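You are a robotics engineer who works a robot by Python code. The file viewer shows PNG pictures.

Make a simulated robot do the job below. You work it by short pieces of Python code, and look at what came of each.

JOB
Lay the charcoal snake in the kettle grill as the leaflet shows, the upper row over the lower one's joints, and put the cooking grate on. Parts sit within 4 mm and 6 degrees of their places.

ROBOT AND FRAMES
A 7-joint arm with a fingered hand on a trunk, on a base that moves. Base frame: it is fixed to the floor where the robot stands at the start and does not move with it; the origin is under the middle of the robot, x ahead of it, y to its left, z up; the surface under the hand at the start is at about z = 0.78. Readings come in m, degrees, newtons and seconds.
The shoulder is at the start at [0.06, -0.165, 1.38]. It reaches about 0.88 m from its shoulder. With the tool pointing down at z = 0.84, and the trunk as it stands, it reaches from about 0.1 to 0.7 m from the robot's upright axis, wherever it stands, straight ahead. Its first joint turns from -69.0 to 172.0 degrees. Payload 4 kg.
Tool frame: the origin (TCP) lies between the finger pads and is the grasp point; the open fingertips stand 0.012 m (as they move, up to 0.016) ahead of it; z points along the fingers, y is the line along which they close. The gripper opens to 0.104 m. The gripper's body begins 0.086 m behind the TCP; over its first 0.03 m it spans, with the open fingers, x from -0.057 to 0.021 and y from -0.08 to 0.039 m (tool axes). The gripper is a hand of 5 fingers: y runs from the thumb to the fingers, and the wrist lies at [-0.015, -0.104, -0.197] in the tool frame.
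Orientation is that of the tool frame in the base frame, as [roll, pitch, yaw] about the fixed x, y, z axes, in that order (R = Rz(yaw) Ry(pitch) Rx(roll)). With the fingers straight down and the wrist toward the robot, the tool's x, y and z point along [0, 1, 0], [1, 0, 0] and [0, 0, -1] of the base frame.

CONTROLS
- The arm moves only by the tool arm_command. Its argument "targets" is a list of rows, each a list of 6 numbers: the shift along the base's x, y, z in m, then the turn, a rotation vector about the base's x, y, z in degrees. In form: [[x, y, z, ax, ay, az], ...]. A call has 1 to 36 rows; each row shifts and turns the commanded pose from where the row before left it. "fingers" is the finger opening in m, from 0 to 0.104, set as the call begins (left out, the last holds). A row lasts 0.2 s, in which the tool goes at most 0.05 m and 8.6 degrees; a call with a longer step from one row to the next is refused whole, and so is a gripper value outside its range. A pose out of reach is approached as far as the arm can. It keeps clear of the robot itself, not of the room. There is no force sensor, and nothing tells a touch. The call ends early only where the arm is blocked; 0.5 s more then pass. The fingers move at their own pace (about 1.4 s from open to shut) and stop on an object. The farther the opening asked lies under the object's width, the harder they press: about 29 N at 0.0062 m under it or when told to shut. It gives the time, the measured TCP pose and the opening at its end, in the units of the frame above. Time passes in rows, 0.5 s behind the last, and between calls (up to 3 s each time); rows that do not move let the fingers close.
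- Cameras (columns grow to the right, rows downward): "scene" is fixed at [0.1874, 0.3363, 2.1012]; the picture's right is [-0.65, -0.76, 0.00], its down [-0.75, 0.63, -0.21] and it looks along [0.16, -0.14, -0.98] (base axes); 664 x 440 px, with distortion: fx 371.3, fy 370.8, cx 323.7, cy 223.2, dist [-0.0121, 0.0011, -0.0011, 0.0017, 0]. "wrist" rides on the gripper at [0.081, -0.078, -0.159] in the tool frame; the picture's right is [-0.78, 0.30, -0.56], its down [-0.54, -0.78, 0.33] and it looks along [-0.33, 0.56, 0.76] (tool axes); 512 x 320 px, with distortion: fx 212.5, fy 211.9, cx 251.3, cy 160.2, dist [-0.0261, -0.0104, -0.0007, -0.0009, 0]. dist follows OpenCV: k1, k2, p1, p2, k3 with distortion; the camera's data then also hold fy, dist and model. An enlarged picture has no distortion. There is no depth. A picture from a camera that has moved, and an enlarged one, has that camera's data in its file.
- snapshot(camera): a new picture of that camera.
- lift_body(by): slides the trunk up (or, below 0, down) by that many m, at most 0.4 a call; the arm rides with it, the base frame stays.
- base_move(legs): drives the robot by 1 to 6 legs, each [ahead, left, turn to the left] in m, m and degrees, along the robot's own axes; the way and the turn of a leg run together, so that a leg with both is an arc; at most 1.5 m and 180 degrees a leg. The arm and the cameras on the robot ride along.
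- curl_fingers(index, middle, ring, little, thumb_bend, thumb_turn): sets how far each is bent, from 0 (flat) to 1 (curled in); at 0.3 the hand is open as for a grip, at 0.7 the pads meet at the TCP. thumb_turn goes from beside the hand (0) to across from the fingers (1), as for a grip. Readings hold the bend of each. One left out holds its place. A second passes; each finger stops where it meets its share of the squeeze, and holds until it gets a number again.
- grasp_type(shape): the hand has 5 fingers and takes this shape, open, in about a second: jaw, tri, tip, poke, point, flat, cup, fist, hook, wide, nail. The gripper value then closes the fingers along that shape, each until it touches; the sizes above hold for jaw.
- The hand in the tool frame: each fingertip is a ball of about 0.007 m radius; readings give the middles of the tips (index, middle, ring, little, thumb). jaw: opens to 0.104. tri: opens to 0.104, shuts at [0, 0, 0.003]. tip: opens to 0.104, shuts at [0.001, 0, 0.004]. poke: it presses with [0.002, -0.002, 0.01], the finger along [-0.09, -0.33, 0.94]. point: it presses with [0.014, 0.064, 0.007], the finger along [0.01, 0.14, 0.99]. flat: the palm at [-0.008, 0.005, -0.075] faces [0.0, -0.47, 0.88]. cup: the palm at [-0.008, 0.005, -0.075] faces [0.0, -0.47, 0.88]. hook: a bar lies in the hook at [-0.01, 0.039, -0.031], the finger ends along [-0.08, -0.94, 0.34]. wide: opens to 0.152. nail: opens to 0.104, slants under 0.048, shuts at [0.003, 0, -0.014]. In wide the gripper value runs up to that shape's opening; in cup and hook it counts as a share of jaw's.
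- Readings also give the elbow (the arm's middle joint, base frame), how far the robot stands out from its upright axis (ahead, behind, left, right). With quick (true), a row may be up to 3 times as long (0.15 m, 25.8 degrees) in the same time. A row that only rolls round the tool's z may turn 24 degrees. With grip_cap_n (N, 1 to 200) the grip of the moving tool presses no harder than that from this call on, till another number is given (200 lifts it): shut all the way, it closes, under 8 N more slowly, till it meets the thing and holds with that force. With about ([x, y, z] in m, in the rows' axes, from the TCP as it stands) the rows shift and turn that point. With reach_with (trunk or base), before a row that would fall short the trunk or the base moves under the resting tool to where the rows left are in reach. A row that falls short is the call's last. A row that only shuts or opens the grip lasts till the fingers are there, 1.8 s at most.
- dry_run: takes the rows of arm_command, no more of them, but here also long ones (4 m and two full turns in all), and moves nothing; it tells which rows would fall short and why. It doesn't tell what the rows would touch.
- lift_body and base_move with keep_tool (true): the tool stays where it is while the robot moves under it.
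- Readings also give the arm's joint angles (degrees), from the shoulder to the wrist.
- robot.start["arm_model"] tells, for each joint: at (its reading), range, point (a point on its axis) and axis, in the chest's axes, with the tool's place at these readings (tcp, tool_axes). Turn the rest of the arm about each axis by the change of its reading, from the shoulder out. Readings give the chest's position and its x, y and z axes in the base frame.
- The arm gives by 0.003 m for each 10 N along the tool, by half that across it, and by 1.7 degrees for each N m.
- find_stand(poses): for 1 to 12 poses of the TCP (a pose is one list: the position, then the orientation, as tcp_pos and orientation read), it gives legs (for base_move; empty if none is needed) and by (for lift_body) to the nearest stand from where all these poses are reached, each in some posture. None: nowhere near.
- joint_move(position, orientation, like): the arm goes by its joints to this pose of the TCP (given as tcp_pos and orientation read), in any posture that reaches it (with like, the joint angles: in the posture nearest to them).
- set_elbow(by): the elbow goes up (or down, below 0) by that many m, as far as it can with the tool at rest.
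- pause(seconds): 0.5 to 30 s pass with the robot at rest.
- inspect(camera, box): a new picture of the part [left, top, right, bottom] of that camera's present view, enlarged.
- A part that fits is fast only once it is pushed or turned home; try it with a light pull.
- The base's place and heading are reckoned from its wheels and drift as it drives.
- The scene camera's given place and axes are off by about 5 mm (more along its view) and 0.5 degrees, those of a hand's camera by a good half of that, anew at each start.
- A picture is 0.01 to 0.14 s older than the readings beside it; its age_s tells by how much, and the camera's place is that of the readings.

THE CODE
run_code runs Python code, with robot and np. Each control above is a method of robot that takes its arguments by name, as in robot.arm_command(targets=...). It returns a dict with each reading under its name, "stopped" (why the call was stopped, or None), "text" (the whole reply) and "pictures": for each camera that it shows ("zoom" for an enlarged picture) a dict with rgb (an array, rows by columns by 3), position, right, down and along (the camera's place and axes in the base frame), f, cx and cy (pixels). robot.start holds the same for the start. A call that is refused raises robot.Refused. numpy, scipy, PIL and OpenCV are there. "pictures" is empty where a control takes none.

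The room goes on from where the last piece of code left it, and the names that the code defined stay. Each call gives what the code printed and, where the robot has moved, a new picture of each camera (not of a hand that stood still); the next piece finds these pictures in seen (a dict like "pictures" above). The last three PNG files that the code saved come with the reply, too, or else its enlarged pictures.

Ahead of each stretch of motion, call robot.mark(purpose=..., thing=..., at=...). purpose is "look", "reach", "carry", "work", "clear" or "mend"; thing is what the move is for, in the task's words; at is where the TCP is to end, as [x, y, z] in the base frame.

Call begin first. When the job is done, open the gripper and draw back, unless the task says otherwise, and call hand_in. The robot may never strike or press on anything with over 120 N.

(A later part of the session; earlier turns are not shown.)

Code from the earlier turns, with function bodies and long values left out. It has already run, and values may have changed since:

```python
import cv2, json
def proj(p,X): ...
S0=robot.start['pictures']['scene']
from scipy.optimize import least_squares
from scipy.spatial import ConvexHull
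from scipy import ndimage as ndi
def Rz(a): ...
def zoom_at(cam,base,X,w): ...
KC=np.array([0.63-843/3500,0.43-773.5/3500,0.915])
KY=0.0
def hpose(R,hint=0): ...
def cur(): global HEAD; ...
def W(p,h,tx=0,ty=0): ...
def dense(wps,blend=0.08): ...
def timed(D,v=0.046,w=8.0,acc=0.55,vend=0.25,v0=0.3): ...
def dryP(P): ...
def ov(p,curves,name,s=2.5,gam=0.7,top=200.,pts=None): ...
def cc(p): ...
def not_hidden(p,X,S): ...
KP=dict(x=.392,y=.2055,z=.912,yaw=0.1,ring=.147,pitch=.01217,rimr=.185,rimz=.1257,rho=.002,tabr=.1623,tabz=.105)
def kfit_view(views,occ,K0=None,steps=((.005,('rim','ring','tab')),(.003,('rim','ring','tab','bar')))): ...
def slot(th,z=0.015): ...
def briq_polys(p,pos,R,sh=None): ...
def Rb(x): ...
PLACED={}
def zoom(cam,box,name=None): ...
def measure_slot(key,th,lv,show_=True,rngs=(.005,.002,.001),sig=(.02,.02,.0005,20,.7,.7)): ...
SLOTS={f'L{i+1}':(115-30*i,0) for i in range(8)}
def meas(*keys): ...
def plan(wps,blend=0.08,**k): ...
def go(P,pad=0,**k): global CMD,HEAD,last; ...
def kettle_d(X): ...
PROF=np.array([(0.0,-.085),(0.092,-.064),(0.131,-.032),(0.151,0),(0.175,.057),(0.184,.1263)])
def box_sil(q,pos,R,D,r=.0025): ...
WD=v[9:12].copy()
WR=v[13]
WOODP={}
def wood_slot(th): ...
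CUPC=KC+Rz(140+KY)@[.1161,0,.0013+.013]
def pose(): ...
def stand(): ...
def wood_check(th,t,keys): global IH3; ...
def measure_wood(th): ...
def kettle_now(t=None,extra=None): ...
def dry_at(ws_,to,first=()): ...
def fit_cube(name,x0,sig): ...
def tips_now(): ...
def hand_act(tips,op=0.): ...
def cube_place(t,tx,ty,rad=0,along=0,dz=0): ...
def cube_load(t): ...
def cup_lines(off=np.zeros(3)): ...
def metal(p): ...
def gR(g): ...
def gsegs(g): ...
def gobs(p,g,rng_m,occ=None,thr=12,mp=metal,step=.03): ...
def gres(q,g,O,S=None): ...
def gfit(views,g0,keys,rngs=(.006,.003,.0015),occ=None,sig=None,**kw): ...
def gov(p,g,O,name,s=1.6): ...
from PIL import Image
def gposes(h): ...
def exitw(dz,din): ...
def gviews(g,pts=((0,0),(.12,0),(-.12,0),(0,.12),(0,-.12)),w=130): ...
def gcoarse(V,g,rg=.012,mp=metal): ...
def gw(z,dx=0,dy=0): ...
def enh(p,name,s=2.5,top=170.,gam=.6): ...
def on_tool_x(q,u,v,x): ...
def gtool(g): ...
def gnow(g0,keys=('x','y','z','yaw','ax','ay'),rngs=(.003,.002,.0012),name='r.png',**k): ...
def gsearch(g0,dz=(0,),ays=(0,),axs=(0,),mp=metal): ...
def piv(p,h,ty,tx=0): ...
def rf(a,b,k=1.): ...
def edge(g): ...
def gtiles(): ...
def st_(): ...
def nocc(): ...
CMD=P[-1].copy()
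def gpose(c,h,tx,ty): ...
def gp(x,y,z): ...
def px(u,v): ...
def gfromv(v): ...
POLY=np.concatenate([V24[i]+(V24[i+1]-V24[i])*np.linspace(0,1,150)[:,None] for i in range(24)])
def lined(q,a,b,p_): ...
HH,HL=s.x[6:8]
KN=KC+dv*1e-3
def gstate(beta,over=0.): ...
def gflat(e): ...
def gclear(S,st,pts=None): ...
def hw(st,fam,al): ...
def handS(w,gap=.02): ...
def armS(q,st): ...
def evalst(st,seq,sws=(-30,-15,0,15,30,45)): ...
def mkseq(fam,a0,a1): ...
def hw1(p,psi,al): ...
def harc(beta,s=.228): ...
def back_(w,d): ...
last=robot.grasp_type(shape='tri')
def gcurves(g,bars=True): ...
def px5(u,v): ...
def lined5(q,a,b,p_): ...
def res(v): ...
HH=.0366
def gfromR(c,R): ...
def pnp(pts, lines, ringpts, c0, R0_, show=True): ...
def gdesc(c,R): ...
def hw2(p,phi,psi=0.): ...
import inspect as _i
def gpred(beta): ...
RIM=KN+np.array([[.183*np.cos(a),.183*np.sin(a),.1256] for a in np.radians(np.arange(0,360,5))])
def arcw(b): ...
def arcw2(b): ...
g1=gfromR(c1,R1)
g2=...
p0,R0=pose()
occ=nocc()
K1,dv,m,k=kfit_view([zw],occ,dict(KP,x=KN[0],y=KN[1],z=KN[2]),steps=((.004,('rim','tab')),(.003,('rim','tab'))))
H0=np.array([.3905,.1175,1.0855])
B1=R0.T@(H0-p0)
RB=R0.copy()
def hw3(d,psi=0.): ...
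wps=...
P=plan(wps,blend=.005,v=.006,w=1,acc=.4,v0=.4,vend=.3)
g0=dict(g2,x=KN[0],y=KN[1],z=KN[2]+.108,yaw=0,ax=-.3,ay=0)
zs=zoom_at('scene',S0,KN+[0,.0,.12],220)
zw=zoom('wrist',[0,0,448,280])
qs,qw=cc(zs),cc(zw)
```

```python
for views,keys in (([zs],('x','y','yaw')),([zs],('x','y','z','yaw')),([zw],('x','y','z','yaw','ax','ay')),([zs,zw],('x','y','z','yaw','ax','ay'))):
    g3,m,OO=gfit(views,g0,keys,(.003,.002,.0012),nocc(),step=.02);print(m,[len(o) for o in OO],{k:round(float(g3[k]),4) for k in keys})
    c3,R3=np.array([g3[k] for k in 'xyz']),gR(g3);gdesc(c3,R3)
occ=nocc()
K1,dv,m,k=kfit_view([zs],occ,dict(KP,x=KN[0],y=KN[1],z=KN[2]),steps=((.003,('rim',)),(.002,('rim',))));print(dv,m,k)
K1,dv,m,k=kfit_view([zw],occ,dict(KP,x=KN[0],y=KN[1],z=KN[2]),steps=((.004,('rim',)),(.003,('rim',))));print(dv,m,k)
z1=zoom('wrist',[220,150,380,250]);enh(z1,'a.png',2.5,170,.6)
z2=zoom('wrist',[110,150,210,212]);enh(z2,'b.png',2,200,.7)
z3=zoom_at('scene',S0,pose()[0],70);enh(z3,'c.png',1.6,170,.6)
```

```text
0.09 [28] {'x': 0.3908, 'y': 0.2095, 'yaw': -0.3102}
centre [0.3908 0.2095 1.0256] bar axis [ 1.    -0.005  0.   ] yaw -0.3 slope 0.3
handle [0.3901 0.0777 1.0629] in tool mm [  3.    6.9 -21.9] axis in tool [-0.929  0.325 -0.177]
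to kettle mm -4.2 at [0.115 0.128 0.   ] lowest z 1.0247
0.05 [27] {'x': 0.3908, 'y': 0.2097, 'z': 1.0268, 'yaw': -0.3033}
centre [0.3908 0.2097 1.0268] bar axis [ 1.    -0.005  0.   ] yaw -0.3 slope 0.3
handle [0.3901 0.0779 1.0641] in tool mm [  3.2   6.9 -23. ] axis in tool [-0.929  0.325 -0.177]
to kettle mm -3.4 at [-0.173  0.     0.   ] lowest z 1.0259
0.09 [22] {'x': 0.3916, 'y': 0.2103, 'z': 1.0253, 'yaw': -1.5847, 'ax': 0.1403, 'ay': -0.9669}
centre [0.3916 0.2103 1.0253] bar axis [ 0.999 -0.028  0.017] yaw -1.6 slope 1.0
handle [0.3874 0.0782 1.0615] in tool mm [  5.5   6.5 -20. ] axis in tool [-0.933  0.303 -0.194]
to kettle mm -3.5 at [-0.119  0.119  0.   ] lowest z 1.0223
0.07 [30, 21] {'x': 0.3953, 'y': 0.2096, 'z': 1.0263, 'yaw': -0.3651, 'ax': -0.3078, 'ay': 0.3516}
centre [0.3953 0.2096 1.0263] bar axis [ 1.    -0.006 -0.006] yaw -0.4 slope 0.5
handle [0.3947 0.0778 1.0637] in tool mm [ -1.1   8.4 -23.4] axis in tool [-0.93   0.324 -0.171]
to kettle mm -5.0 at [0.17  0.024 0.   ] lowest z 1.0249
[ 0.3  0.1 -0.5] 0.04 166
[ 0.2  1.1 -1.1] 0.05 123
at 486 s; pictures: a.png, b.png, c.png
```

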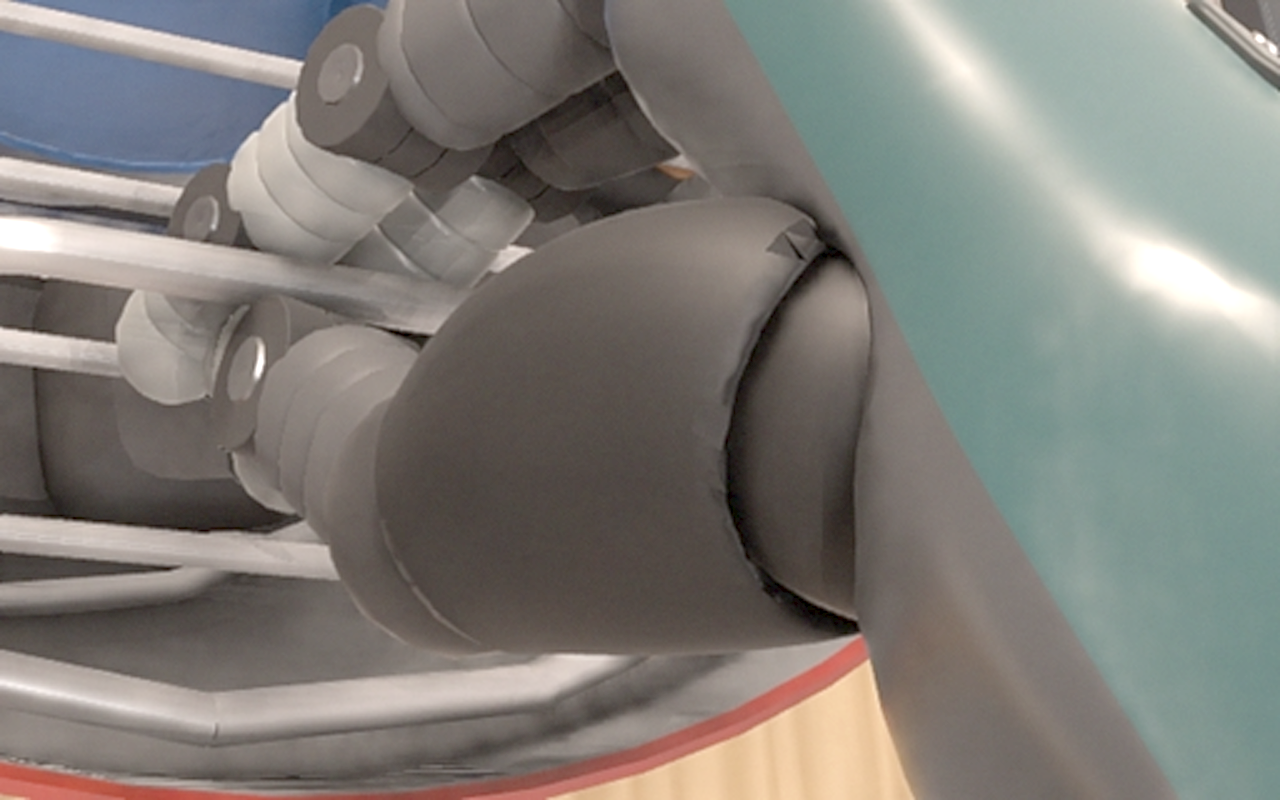

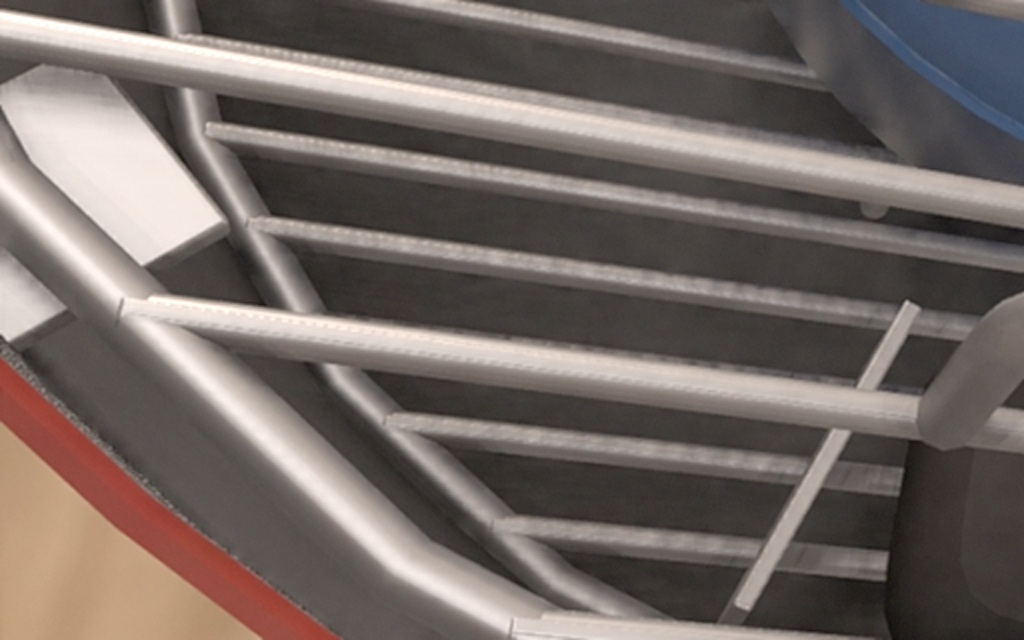

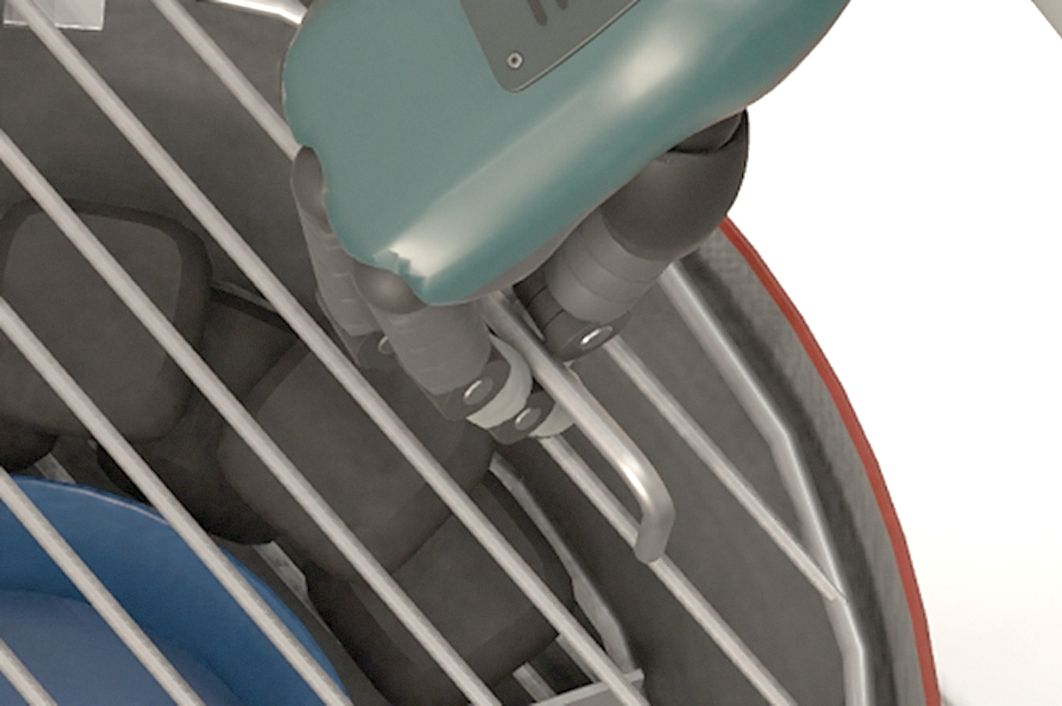

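```python
print(last['fingertips'])
def ringobs(p,g,rng=.004,occ=None):
    q=cc(p);M=p['rgb'].astype(float).mean(2);O=[]
    for j,(k,a,b) in enumerate(gsegs(g)):
        if k!='ring': continue
        X=a+(b-a)*np.array([.25,.5,.75])[:,None];dep=(X-q['position'])@q['along'];ok=dep>.03
        if occ is not None: ok&=not_hidden(q,X,occ)
        for x,dp in zip(X[ok],dep[ok]):
            u=proj(q,np.array([x,x+(b-a)*.02]));T=u[1]-u[0];T/=np.linalg.norm(T);N=np.array([T[1],-T[0]]);sc=q['f']/dp;r=(rng+.004)*sc
            if not(r+5<u[0,0]<M.shape[1]-r-5 and r+5<u[0,1]<M.shape[0]-r-5): continue
            s=np.arange(-r,r,.25);pr=np.median([ndi.map_coordinates(M,(u[0]+N*s[:,None]+T*t_*sc).T[::-1],order=1,mode='nearest') for t_ in np.linspace(-.005,.005,11)],0)
            i=ndi.gaussian_filter1d(pr,.0012*sc*4).argmax();lo=max(pr[:i+1].min(),pr[i:].min())
            if pr[i]-lo<20: continue
            h=lo+min(25,(pr[i]-lo)*.4);l=rr=i
            while l>0 and pr[l]>h: l-=1
            while rr<len(s)-1 and pr[rr]>h: rr+=1
            wd=(s[rr]-s[l])/sc
            if not .0035<wd<.0075: continue
            O.append((j,u[0]+N*(s[l]+s[rr])/2,sc,wd))
    return O
def gfit2(views,g0,keys,occs):
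    g=dict(g0);qs=[cc(p) for p in views]
    for rng in (.003,.002):
        OO=[ringobs(p,g,rng,o)+[x for x in gobs(p,g,rng*.6,o,step=.02) if x[0]>=24] for p,o in zip(views,occs)]
        def res(v):
            h=dict(g,**dict(zip(keys,v)));S=gsegs(h);return np.concatenate([gres(q,h,O,S) for q,O in zip(qs,OO)])
        s=least_squares(res,[g[k] for k in keys],loss='cauchy',f_scale=.4,x_scale=[1. if k in('yaw','ax','ay') else 1e-3 for k in keys]);g.update(zip(keys,s.x))
    print('off mm',np.round((np.array([g[k] for k in 'xyz'])-KN-[0,0,.1075])*1e3,1),'yaw',round(g['yaw'],2),'tilt',round(g['ax'],2),round(g['ay'],2),'res',round(np.median(abs(s.fun)),2),[(sum(o[0]<24 for o in O),len(O)) for O in OO]);return g,OO
def stiles(): return [zoom_at('scene',S0,KN+[dx,dy,.11],120) for dx,dy in((.1,0),(-.1,0),(0,.1),(0,-.1),(.08,.08),(-.08,-.08))]
TS=stiles();TW=[zoom('wrist',b) for b in ([80,0,280,125],[80,100,280,225],[130,160,330,285],[220,0,420,125])]
occ=nocc()
g3,OO=gfit2(TS,g0,('x','y','z','yaw'),[occ]*6)
g3w,OW=gfit2(TW,g0,('x','y','z','yaw','ax','ay'),[occ]*4)
g3b,OB=gfit2(TS+TW,g0,('x','y','z','yaw','ax','ay'),[occ]*10)
gov(TS[2],g3,OO[2],'a.png');gov(TW[1],g3w,OW[1],'b.png')
```

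```text
[[0.0093, 0.0027, 0.0034], [-0.0093, -0.0035, -0.0002], [-0.024, -0.004, -0.0661], [-0.0377, -0.0063, -0.0703], [0.002, 0.0062, -0.0025]]
off mm [ 1.2  0.4 -1.7] yaw -0.38 tilt -0.3 0 res 0.11 [(20, 31), (26, 33), (19, 28), (17, 28), (13, 26), (14, 21)]
off mm [ 0.8  2.1 -0.8] yaw -0.51 tilt 0.34 -0.18 res 0.22 [(14, 26), (6, 6), (10, 10), (13, 24)]
off mm [1.1 0.5 0.3] yaw -0.35 tilt 0.24 0.12 res 0.2 [(20, 31), (25, 32), (20, 29), (16, 26), (13, 26), (13, 20), (13, 24), (6, 6), (10, 10), (14, 26)]
at 486 s; pictures: a.png, b.png
```

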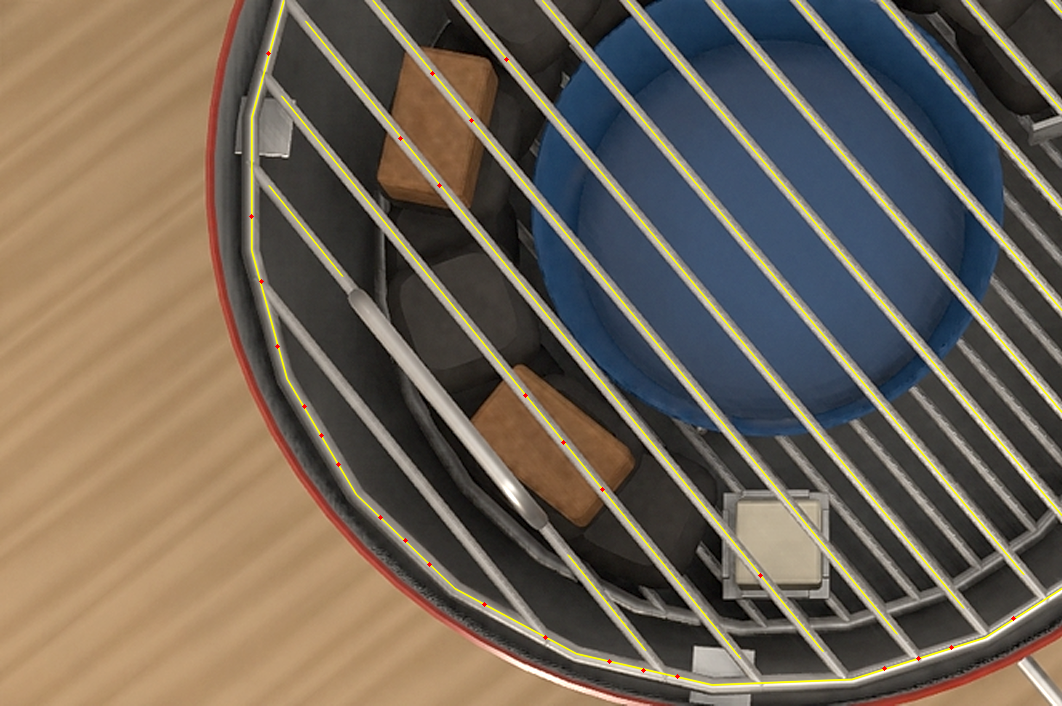

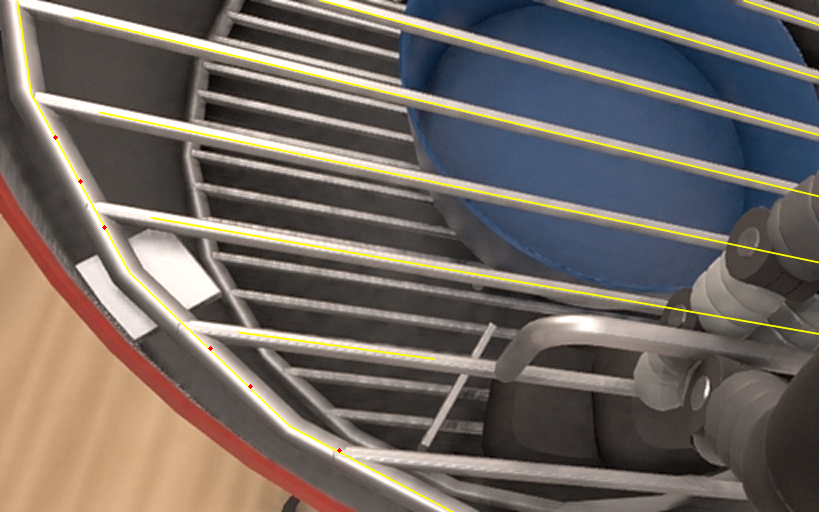

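```python
cG=KN+[.001,.0005,.1075];RG=Rz(-.35)
def seg(a,b,n): return np.linspace(a,b,n)
BARS=np.vstack([seg([-np.sqrt(.173**2-(i*.022)**2),i*.022,.001],[np.sqrt(.173**2-(i*.022)**2),i*.022,.001],120) for i in range(-7,8)])@RG.T+cG
HND=np.vstack([seg([-HL,-.132,0],[-HL,-.132,HH],20),seg([-HL,-.132,HH],[HL,-.132,HH],50),seg([HL,-.132,0],[HL,-.132,HH],20)])@RG.T+cG
def clr(w,gap):
    S=handS(w,gap);f=lambda X,r:(np.linalg.norm(S[:,None,:3]-X[None],axis=2).min(1)-S[:,3]-r)
    a,b=f(BARS,.002),f(HND,.003);k=kettle_d(S[:,:3])-S[:,3];return 'bars %.1f(%d) handle %.1f(%d) kettle %.1f'%(a.min()*1e3,a.argmin(),b.min()*1e3,b.argmin(),k.min()*1e3)
w0=cur();p0,R0=pose();yh=R0[:,1].copy();yh[2]=0;yh/=np.linalg.norm(yh);print(w0,R0)
for gap,dy,dz in((.0,0,0),(.015,0,0),(.03,0,0),(.044,0,0),(.044,.004,.004),(.044,.006,.012),(.044,.007,.02),(.044,.007,.028),(.044,.007,.036),(.044,.007,.05)):
    w=w0.copy();w[:3]+=yh*dy+[0,0,dz];print(gap,dy,dz,clr(w,gap))
```

```text
[   0.3868    0.0705    1.0412 -289.7516    2.7922    9.8331] [[-0.9273  0.3297 -0.177 ]
 [ 0.333   0.9429  0.0118]
 [ 0.1708 -0.048  -0.9841]]
0.0 0 0 bars 1.3(19) handle -1.4(21) kettle 16.1
0.015 0 0 bars 1.1(19) handle 3.1(31) kettle 12.4
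0.03 0 0 bars 4.2(10) handle 3.1(31) kettle 8.5
0.044 0 0 bars 0.8(19) handle 3.1(31) kettle 3.7
0.044 0.004 0.004 bars 3.7(19) handle 7.8(31) kettle 8.8
0.044 0.006 0.012 bars 11.7(19) handle 15.8(20) kettle 13.9
0.044 0.007 0.02 bars 19.8(19) handle 15.1(19) kettle 18.4
0.044 0.007 0.028 bars 27.8(19) handle 14.1(19) kettle 23.6
0.044 0.007 0.036 bars 35.8(19) handle 15.8(19) kettle 29.7
0.044 0.007 0.05 bars 49.7(19) handle 23.4(19) kettle 41.7
at 486 s; pictures: none, as the robot has not moved
```

```python
w0=CMD.copy()
def off(dy,dz): w=w0.copy();w[:3]+=yh*dy+[0,0,dz];return w
wE=W([.33,-.03,1.17],-300,3,6)
P1=np.array([w0,off(.001,.001),off(.003,.0025),off(.005,.004)])
P2=timed(dense([P1[-1],off(.006,.06),wE],.04),v=.04,v0=.2,acc=.35)
print(dryP(np.r_[P1,P2[1:]]),len(P2))
for w in P2: print(np.round(w,3),clr(w,.036))
robot.mark(purpose="clear",thing="cooking grate",at=[.33,-.03,1.17])
go(P1,fingers=.036);st_()
f=np.array(last['fingertips'])
if min(f[0,1],f[1,1])>.019 and f[4,1]<-.018 and not last['stopped']:
    go(P2);st_()
```

```text
ok 8
[   0.388    0.076    1.046 -289.5      2.631    9.63 ] bars 4.7(19) handle 9.0(31) kettle 13.5
[   0.388    0.076    1.061 -289.5      2.631    9.63 ] bars 19.4(19) handle 10.9(19) kettle 20.4
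[   0.386    0.073    1.089 -289.911    2.645    9.488] bars 47.9(19) handle 16.2(19) kettle 38.8
[   0.374    0.051    1.118 -292.074    2.721    8.74 ] bars 77.3(19) handle 40.9(19) kettle 62.9
[   0.358    0.021    1.137 -294.946    2.822    7.747] bars 97.2(19) handle 67.8(10) kettle 79.3
[   0.345   -0.002    1.152 -297.255    2.903    6.949] bars 117.3(10) handle 91.9(10) kettle 93.9
[   0.336   -0.019    1.163 -298.939    2.963    6.367] bars 132.9(10) handle 110.8(10) kettle 108.3
[   0.33   -0.03    1.17 -300.      3.      6.  ] bars 143.2(10) handle 123.1(10) kettle 118.5
t 487.4 pose [   0.3897    0.0748    1.0444 -289.6736    2.646     9.8178] gap 0.037 q [ 120   95 -127   89  -57   76  113] err [ 1.5 -1.2 -1.3 -0.2  0.   0.2] 3 rows 
    487.4 gap 0.037 tips [ 9.  25.1  3.6] [-7.9 24.3  4.4] [  0.5 -26.4   3.3] dist-gap 14.1 [0.57, 0.56, 0.95, 0.96, 0.55, 1.0]
t 489.3 pose [   0.3302   -0.0342    1.1692 -299.877     2.7602    5.8839] gap 0.037 q [ 124  107 -100   85  -67  102  120] err [ 0.2 -4.2 -0.8  0.1 -0.2 -0.1] 7 rows 
    489.3 gap 0.037 tips [ 9.  25.1  3.6] [-7.9 24.3  4.4] [  0.5 -26.4   3.3] dist-gap 14.1 [0.57, 0.56, 0.95, 0.96, 0.55, 1.0]
at 489 s; pictures: scene, wrist
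```

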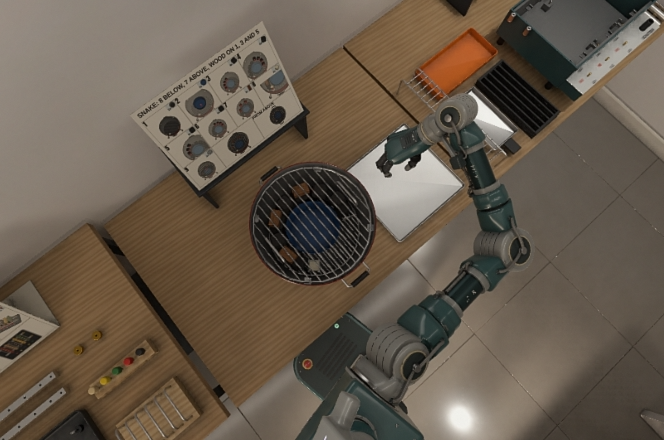

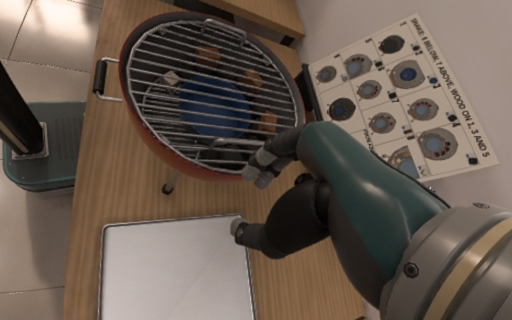

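```python
TS=stiles()
g4,OO=gfit2(TS,g0,('x','y','z','yaw'),[None]*6)
TW=[zoom('wrist',b) for b in ([100,0,260,100],[100,80,260,180],[190,10,350,110])];occ=nocc()
g4b,OB=gfit2(TS+TW,g0,('x','y','z','yaw','ax','ay'),[None]*6+[occ]*3)
zs=zoom_at('scene',S0,KN+[0,.0,.1],200)
K1,dv,m,k=kfit_view([zs],np.zeros((1,4)),dict(KP,x=KN[0],y=KN[1],z=KN[2]),steps=((.003,('rim',)),(.002,('rim',))));print(dv,m,k)
enh(zs,'a.png',2,170,.65)
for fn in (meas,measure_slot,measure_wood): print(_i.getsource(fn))
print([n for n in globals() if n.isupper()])
```

```text
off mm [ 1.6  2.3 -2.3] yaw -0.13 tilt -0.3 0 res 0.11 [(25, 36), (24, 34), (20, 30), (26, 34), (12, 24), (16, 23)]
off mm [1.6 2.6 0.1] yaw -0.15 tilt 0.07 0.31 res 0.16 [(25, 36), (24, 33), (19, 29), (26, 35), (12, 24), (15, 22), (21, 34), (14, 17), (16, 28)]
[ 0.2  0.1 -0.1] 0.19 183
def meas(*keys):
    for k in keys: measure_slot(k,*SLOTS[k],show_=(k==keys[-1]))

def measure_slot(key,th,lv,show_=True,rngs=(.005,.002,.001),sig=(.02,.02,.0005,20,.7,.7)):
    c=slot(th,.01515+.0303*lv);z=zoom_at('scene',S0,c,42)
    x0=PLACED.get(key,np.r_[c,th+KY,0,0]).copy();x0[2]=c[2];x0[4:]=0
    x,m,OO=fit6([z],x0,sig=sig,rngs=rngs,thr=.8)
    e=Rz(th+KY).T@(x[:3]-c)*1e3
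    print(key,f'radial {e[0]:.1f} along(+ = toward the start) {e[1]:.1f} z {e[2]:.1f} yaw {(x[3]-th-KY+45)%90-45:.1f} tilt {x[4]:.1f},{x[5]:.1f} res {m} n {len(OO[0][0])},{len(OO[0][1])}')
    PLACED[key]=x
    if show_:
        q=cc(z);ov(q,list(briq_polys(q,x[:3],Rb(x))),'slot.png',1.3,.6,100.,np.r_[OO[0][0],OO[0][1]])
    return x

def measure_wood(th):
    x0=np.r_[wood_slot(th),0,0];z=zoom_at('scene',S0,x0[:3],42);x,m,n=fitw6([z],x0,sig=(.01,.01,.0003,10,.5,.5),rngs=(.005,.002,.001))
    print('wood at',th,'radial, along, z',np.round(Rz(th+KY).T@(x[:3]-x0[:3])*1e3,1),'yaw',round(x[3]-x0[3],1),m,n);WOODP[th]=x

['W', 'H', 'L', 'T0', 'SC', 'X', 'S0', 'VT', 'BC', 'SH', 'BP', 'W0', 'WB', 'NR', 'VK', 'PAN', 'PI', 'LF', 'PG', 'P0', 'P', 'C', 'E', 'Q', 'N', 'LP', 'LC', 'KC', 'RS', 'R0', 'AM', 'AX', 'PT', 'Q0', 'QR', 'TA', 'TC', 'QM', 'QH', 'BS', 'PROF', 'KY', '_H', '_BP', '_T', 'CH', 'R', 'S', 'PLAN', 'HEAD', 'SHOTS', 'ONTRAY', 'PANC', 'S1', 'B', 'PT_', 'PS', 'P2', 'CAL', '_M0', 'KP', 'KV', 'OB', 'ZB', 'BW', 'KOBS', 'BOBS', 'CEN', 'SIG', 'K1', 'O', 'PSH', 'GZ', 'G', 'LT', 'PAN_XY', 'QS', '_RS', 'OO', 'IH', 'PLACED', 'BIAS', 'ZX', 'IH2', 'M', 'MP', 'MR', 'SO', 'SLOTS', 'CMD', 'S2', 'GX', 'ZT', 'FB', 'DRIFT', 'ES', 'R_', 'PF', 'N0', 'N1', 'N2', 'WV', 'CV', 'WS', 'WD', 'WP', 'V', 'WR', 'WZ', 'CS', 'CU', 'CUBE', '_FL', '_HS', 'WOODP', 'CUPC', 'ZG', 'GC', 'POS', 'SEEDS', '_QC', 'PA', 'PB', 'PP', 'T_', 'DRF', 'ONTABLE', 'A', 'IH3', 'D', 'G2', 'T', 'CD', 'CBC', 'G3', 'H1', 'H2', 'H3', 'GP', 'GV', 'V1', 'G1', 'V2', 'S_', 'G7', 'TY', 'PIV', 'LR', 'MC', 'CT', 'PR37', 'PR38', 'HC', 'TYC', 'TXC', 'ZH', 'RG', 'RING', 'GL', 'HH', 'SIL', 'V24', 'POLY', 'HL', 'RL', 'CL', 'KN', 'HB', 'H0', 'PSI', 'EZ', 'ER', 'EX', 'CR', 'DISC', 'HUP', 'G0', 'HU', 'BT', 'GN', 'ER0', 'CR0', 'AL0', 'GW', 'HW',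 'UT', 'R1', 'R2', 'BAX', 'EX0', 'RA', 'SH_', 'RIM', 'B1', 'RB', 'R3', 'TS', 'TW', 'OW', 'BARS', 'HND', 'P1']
at 489 s; pictures: a.png
```

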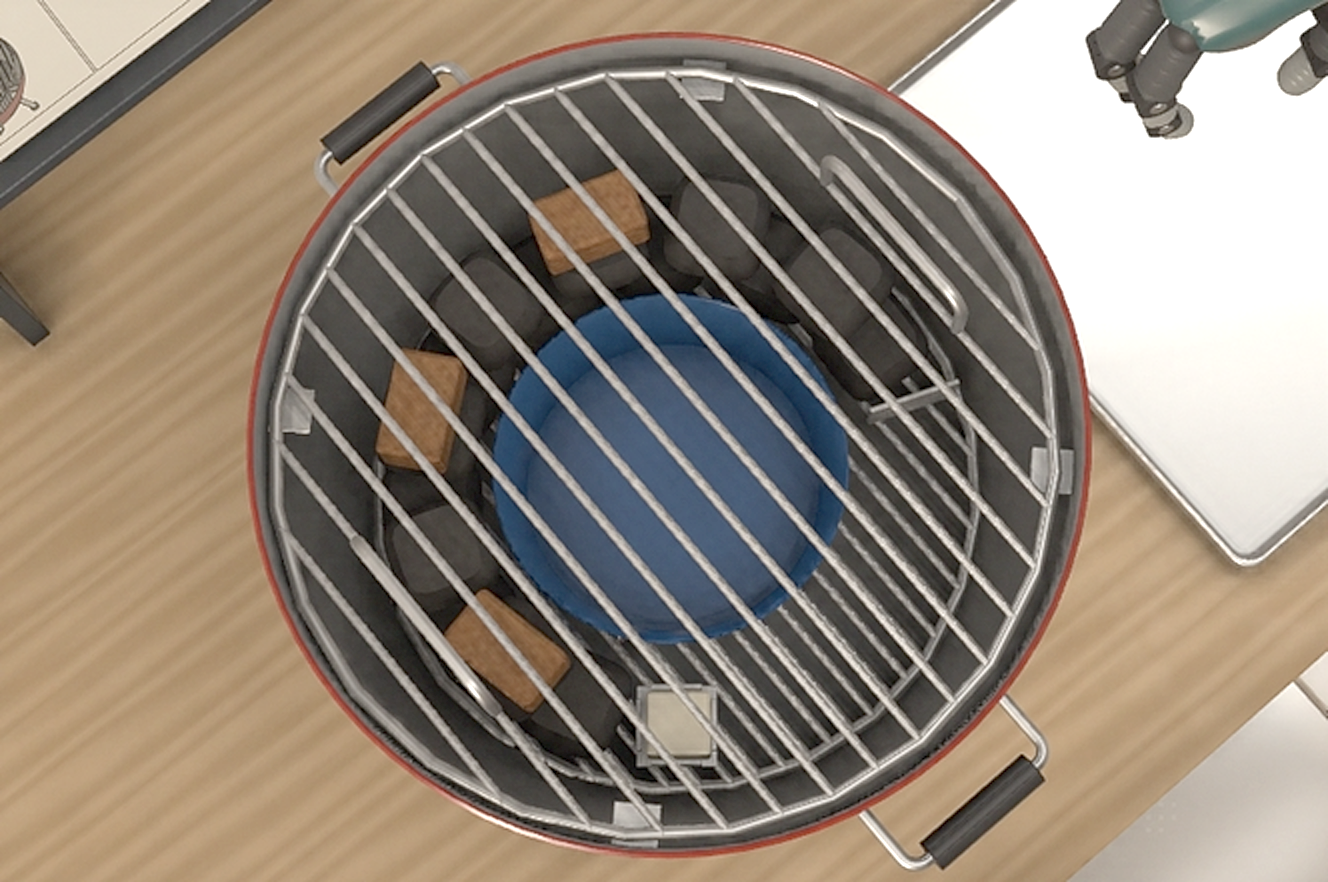

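```python
tiles=[];res_={}
for a in (45,135,-135,-45):
    X=KN+Rz(a+KY)@[.17,0,.1045];z=zoom_at('scene',S0,X,24);q=cc(z)
    # rectify on the tab plane: rows = tangential, cols = radial
    r=np.arange(.150,.190,.0001);t=np.arange(-.02,.02,.0001);RR,TT=np.meshgrid(r,t)
    Xw=np.c_[RR.ravel(),TT.ravel(),np.full(RR.size,.1045)]@Rz(a+KY).T+KN;uv=proj(q,Xw).astype(np.float32)
    im=cv2.remap(z['rgb'],uv[:,0].reshape(RR.shape),uv[:,1].reshape(RR.shape),cv2.INTER_CUBIC);im=(255*np.clip(im/200.,0,1)**.7).astype(np.uint8)
    for rr in (.160,.170,.180): cv2.line(im,(int((rr-.15)*1e4),0),(int((rr-.15)*1e4),25),(255,255,0),1)
    # nominal ring
    Rn=POLY@Rz(KY).T+KN+[0,0,.1075];C_=q['position'];Rp=C_+(Rn-C_)*((KN[2]+.1045-C_[2])/(Rn[:,2]-C_[2]))[:,None];L_=(Rp-KN)@Rz(a+KY)
    cv2.polylines(im,[np.round(np.c_[(L_[:,0]-.15)*1e4,(L_[:,1]+.02)*1e4]).astype(np.int32)],True,(0,255,255),1)
    cv2.putText(im,str(a),(5,390),0,.7,(255,255,0),2);tiles.append(im)
Image.fromarray(np.vstack([np.hstack(tiles[:2]),np.hstack(tiles[2:])])).save('a.png')
g5,OO=gfit2(TS,dict(g4,ax=0,ay=0,z=KN[2]+.1075),('x','y','yaw','R'),[None]*6);print(g5['R'])
K1,dv,m,k=kfit_view(TS,np.zeros((1,4)),dict(KP,x=KN[0],y=KN[1],z=KN[2]),steps=((.003,('rim',)),(.002,('rim',))));print(dv,m,k)
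```

```text
off mm [1.2 2.4 0. ] yaw -0.07 tilt 0 0 res 0.11 [(26, 37), (23, 33), (19, 29), (25, 33), (13, 25), (15, 22)]
0.17262403495648143
[-0.   0.2  0.3] 0.07 325
at 489 s; pictures: a.png
```

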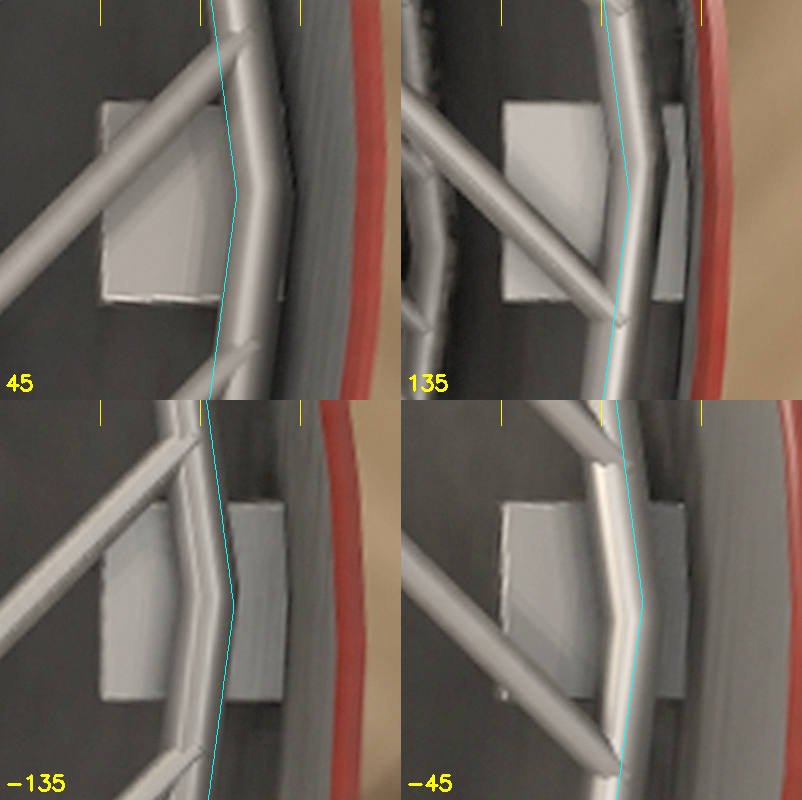

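```python
print(SLOTS)
dK=KN-KC;dK[2]=0;print(dK)
for k,(th,lv) in SLOTS.items():
    if k in PLACED:
        x=PLACED[k];c=slot(th,.01515+.0303*lv);print(k,'last measured off (old centre)',np.round((x[:3]-c)*1e3,1),'(new centre)',np.round((x[:3]-c-dK)*1e3,1),round((x[3]-th-KY+45)%90-45,1))
print(WOODP)
a=robot.snapshot(camera='scene')['pictures']['scene']
Image.fromarray(np.vstack([robot.start['pictures']['scene']['rgb'],a['rgb']])).resize((996,1320)).save('a.png')
```

```text
{'L1': (115, 0), 'L2': (85, 0), 'L3': (55, 0), 'L4': (25, 0), 'L5': (-5, 0), 'L6': (-35, 0), 'L7': (-65, 0), 'L8': (-95, 0), 'U1': (100, 1), 'U2': (70, 1), 'U3': (40, 1), 'U4': (10, 1), 'U5': (-20, 1), 'U6': (-50, 1), 'U7': (-80, 1)}
[ 0.0001 -0.0008  0.    ]
L1 last measured off (old centre) [-0.7 -0.9 -0.2] (new centre) [-0.8 -0.1 -0.2] 0.6
L2 last measured off (old centre) [-1.9  1.6 -0.1] (new centre) [-2.   2.4 -0.1] 2.7
L3 last measured off (old centre) [-1.6  2.5 -0.2] (new centre) [-1.7  3.3 -0.2] -1.3
L4 last measured off (old centre) [-0.3  0.  -0.2] (new centre) [-0.4  0.8 -0.2] -0.2
L5 last measured off (old centre) [-0.  -0.7 -0. ] (new centre) [-0.1  0.1 -0. ] -1.2
L6 last measured off (old centre) [ 0.9 -0.8 -0. ] (new centre) [ 0.8 -0.  -0. ] -0.0
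L7 last measured off (old centre) [-0.3  0.3 -0.2] (new centre) [-0.4  1.1 -0.2] 0.0
L8 last measured off (old centre) [ 0.9  0.2 -0.3] (new centre) [ 0.8  1.  -0.3] 1.8
U1 last measured off (old centre) [-0.9 -0.5 -0.1] (new centre) [-1.   0.3 -0.1] -0.6
U2 last measured off (old centre) [-1.3 -0.2 -0.3] (new centre) [-1.4  0.6 -0.3] 0.2
U3 last measured off (old centre) [-0.6 -0.5 -0.3] (new centre) [-0.7  0.3 -0.3] 0.2
U4 last measured off (old centre) [ 0.8  0.1 -0.4] (new centre) [ 0.7  0.9 -0.4] -0.5
U5 last measured off (old centre) [-0.  -0.4 -0.2] (new centre) [-0.1  0.4 -0.2] 0.0
U6 last measured off (old centre) [ 1.3 -1.5 -0.2] (new centre) [ 1.2 -0.7 -0.2] -0.5
U7 last measured off (old centre) [-0.8 -0.8 -0.1] (new centre) [-0.9  0.  -0.1] -2.0
{-20: array([ 0.5007,  0.169 ,  0.9919, 71.6492,  1.133 ,  1.1697]), 40: array([  0.4798,   0.2845,   0.9918, 129.0234,  -0.6682,   1.2912]), 100: array([  0.3697,   0.324 ,   0.9918, 191.4146,   1.4268,   0.7752])}
at 489 s; pictures: a.png
```

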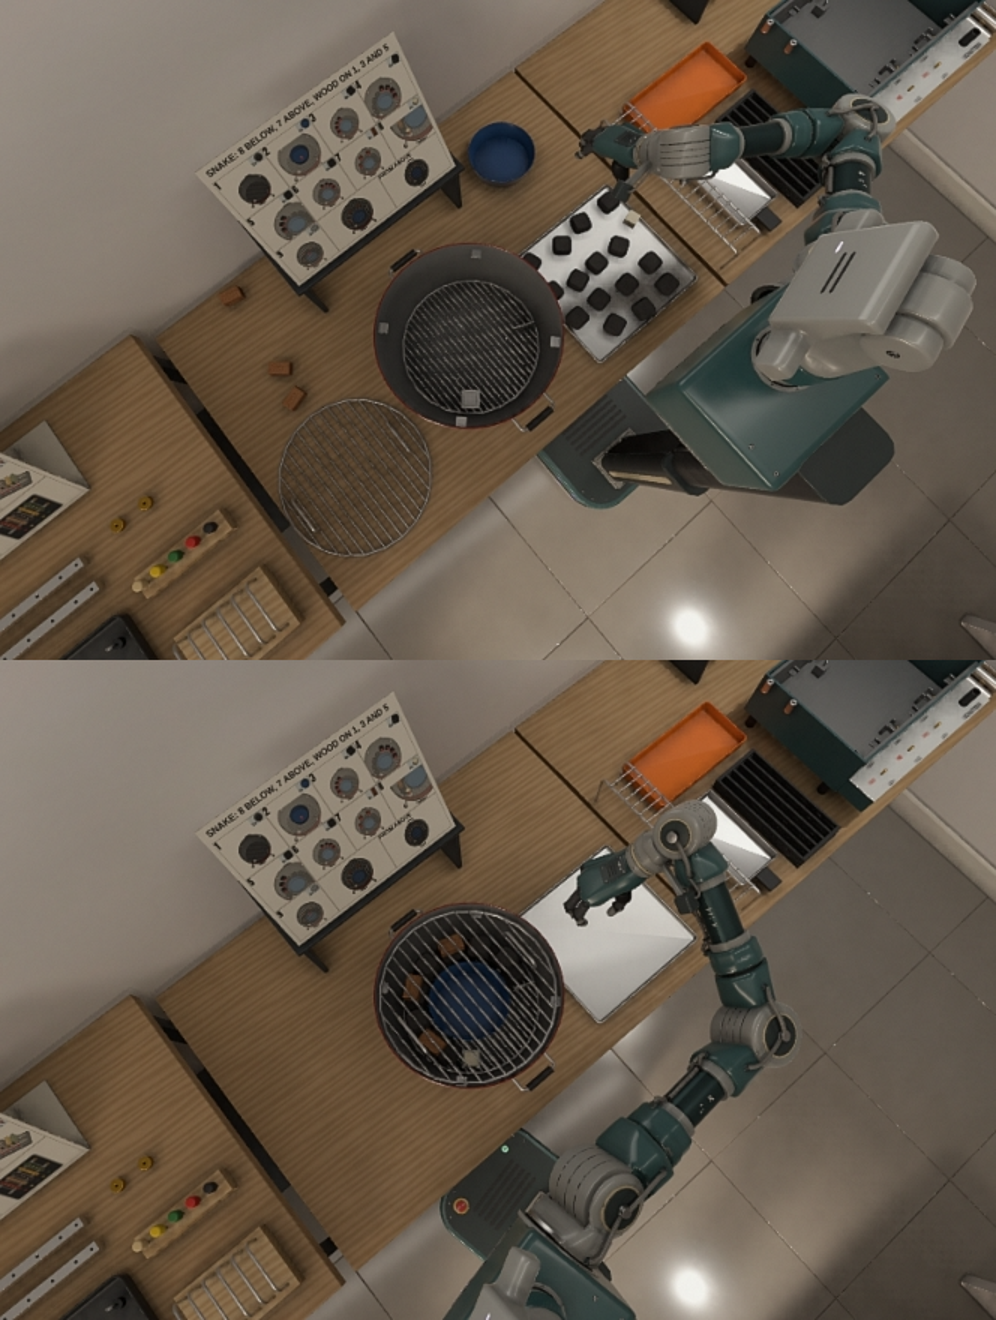

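```python
def hull(uv): return uv[ConvexHull(uv).vertices]
outs=[]
for th0 in (100,40,-20,-78):
    z=zoom_at('scene',S0,slot(th0,.04)+dK,66);q=cc(z);s=1.0
    im=(255*np.clip(z['rgb']/110.,0,1)**.6).astype(np.uint8).copy()
    def dr(uv,col): cv2.polylines(im,[np.round(hull(uv)*8).astype(np.int32)],True,col,1,cv2.LINE_AA,3)
    for k,(th,lv) in SLOTS.items():
        if abs(th-th0)>46: continue
        c=slot(th,.01515+.0303*lv)+dK;sil,top=briq_polys(q,c,Rz(th+KY))
        dr(sil,(255,255,0) if lv else (0,255,255))
    for th in (100,40,-20):
        if abs(th-th0)<46:
            x=np.r_[wood_slot(th),0,0];x[:3]+=dK;dr(box_sil(q,x[:3],Rb(x),WD,WR),(0,255,0))
    outs.append(im)
Image.fromarray(np.vstack([np.hstack(outs[:2]),np.hstack(outs[2:])])).save('a.png')
for th in (100,40,-20): measure_wood(th)
z=zoom_at('scene',S0,np.r_[CUPC[:2],KN[2]+.03] if len(np.shape(CUPC)) else KN,40);enh(z,'b.png',1,170,.7)
z=zoom('wrist',[140,30,300,130]);enh(z,'c.png',2,120,.6)
```

```text
wood at 100 radial, along, z [-0.7  1.   0.1] yaw 1.2 0.11 87
wood at 40 radial, along, z [-0.  -1.6  0.1] yaw -1.1 0.1 81
wood at -20 radial, along, z [ 1.6 -1.5  0.1] yaw 1.4 0.11 82
at 489 s; pictures: o.png, b.png, c.png
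```

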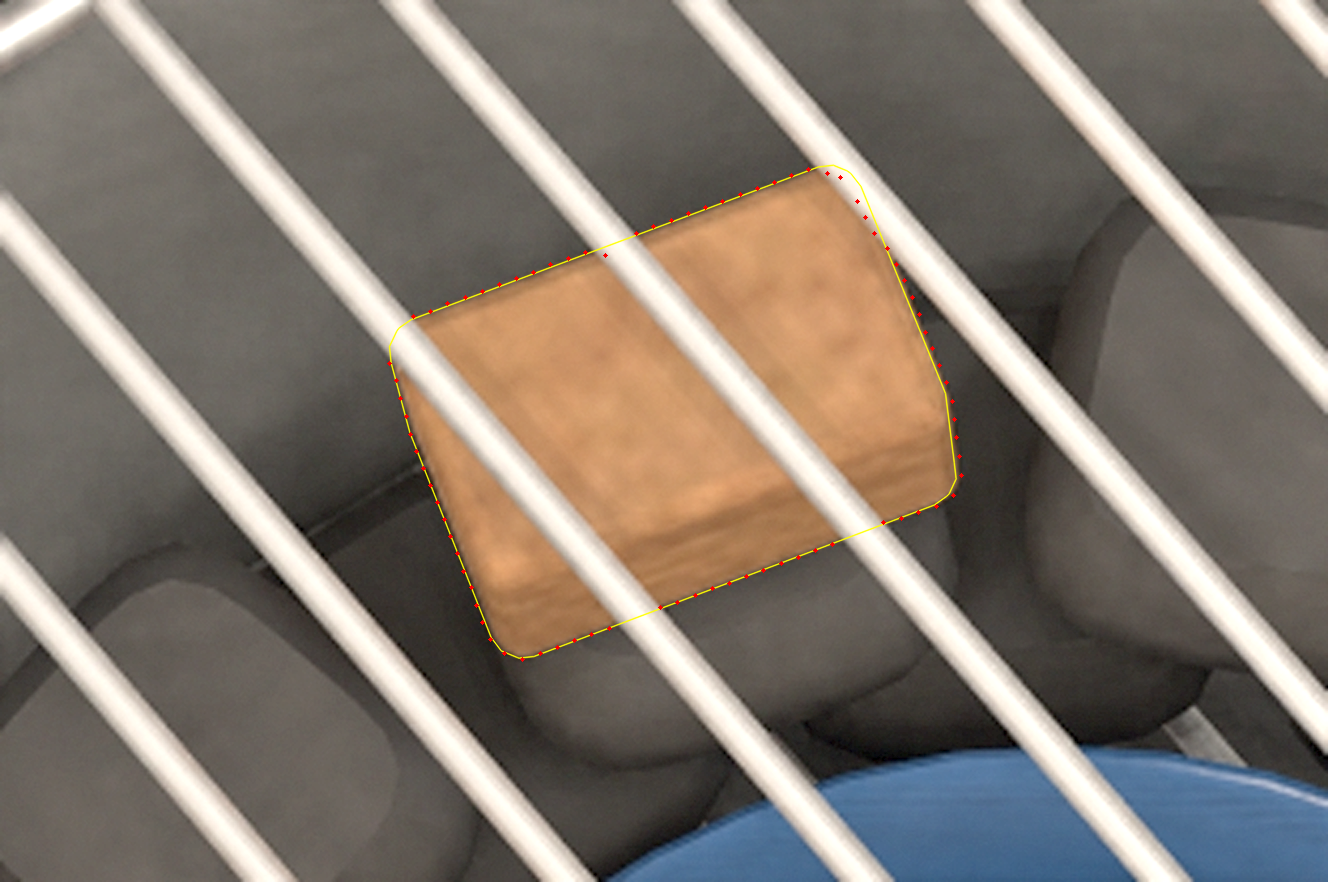

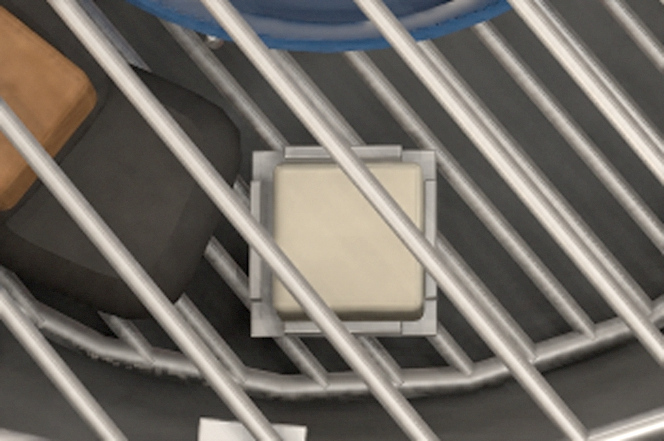

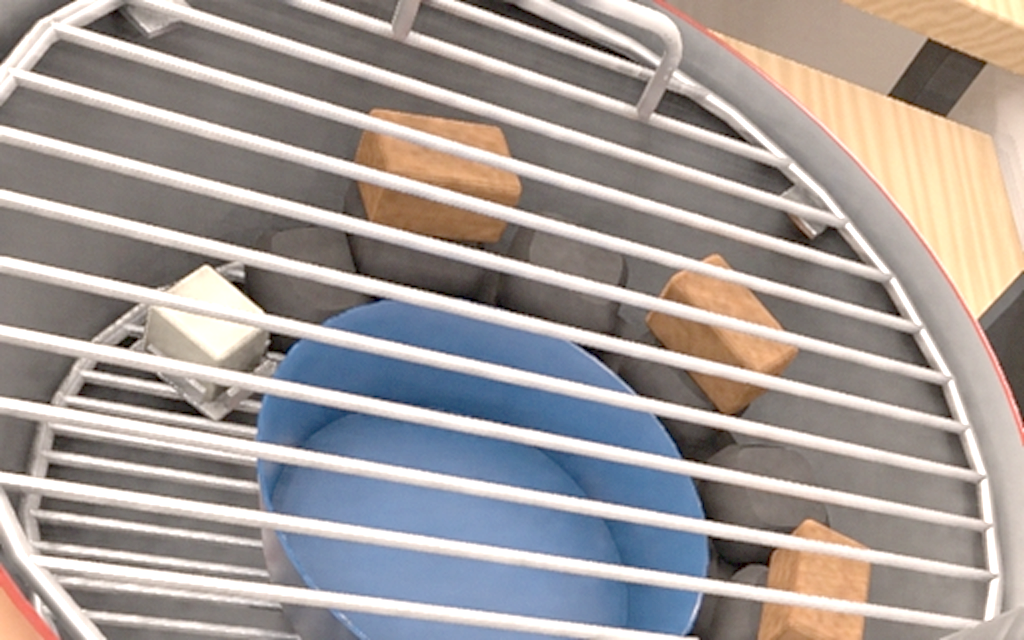

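```python
Image.fromarray(np.vstack([np.hstack(outs[:2]),np.hstack(outs[2:])])).save('a.png')
z=zoom('scene',[180,75,315,185]);enh(z,'b.png',2,220,.9)
z=zoom('wrist',[310,40,500,200]);enh(z,'c.png',2.2,220,.9)
```

```text
at 489 s; pictures: a.png, b.png, c.png
```

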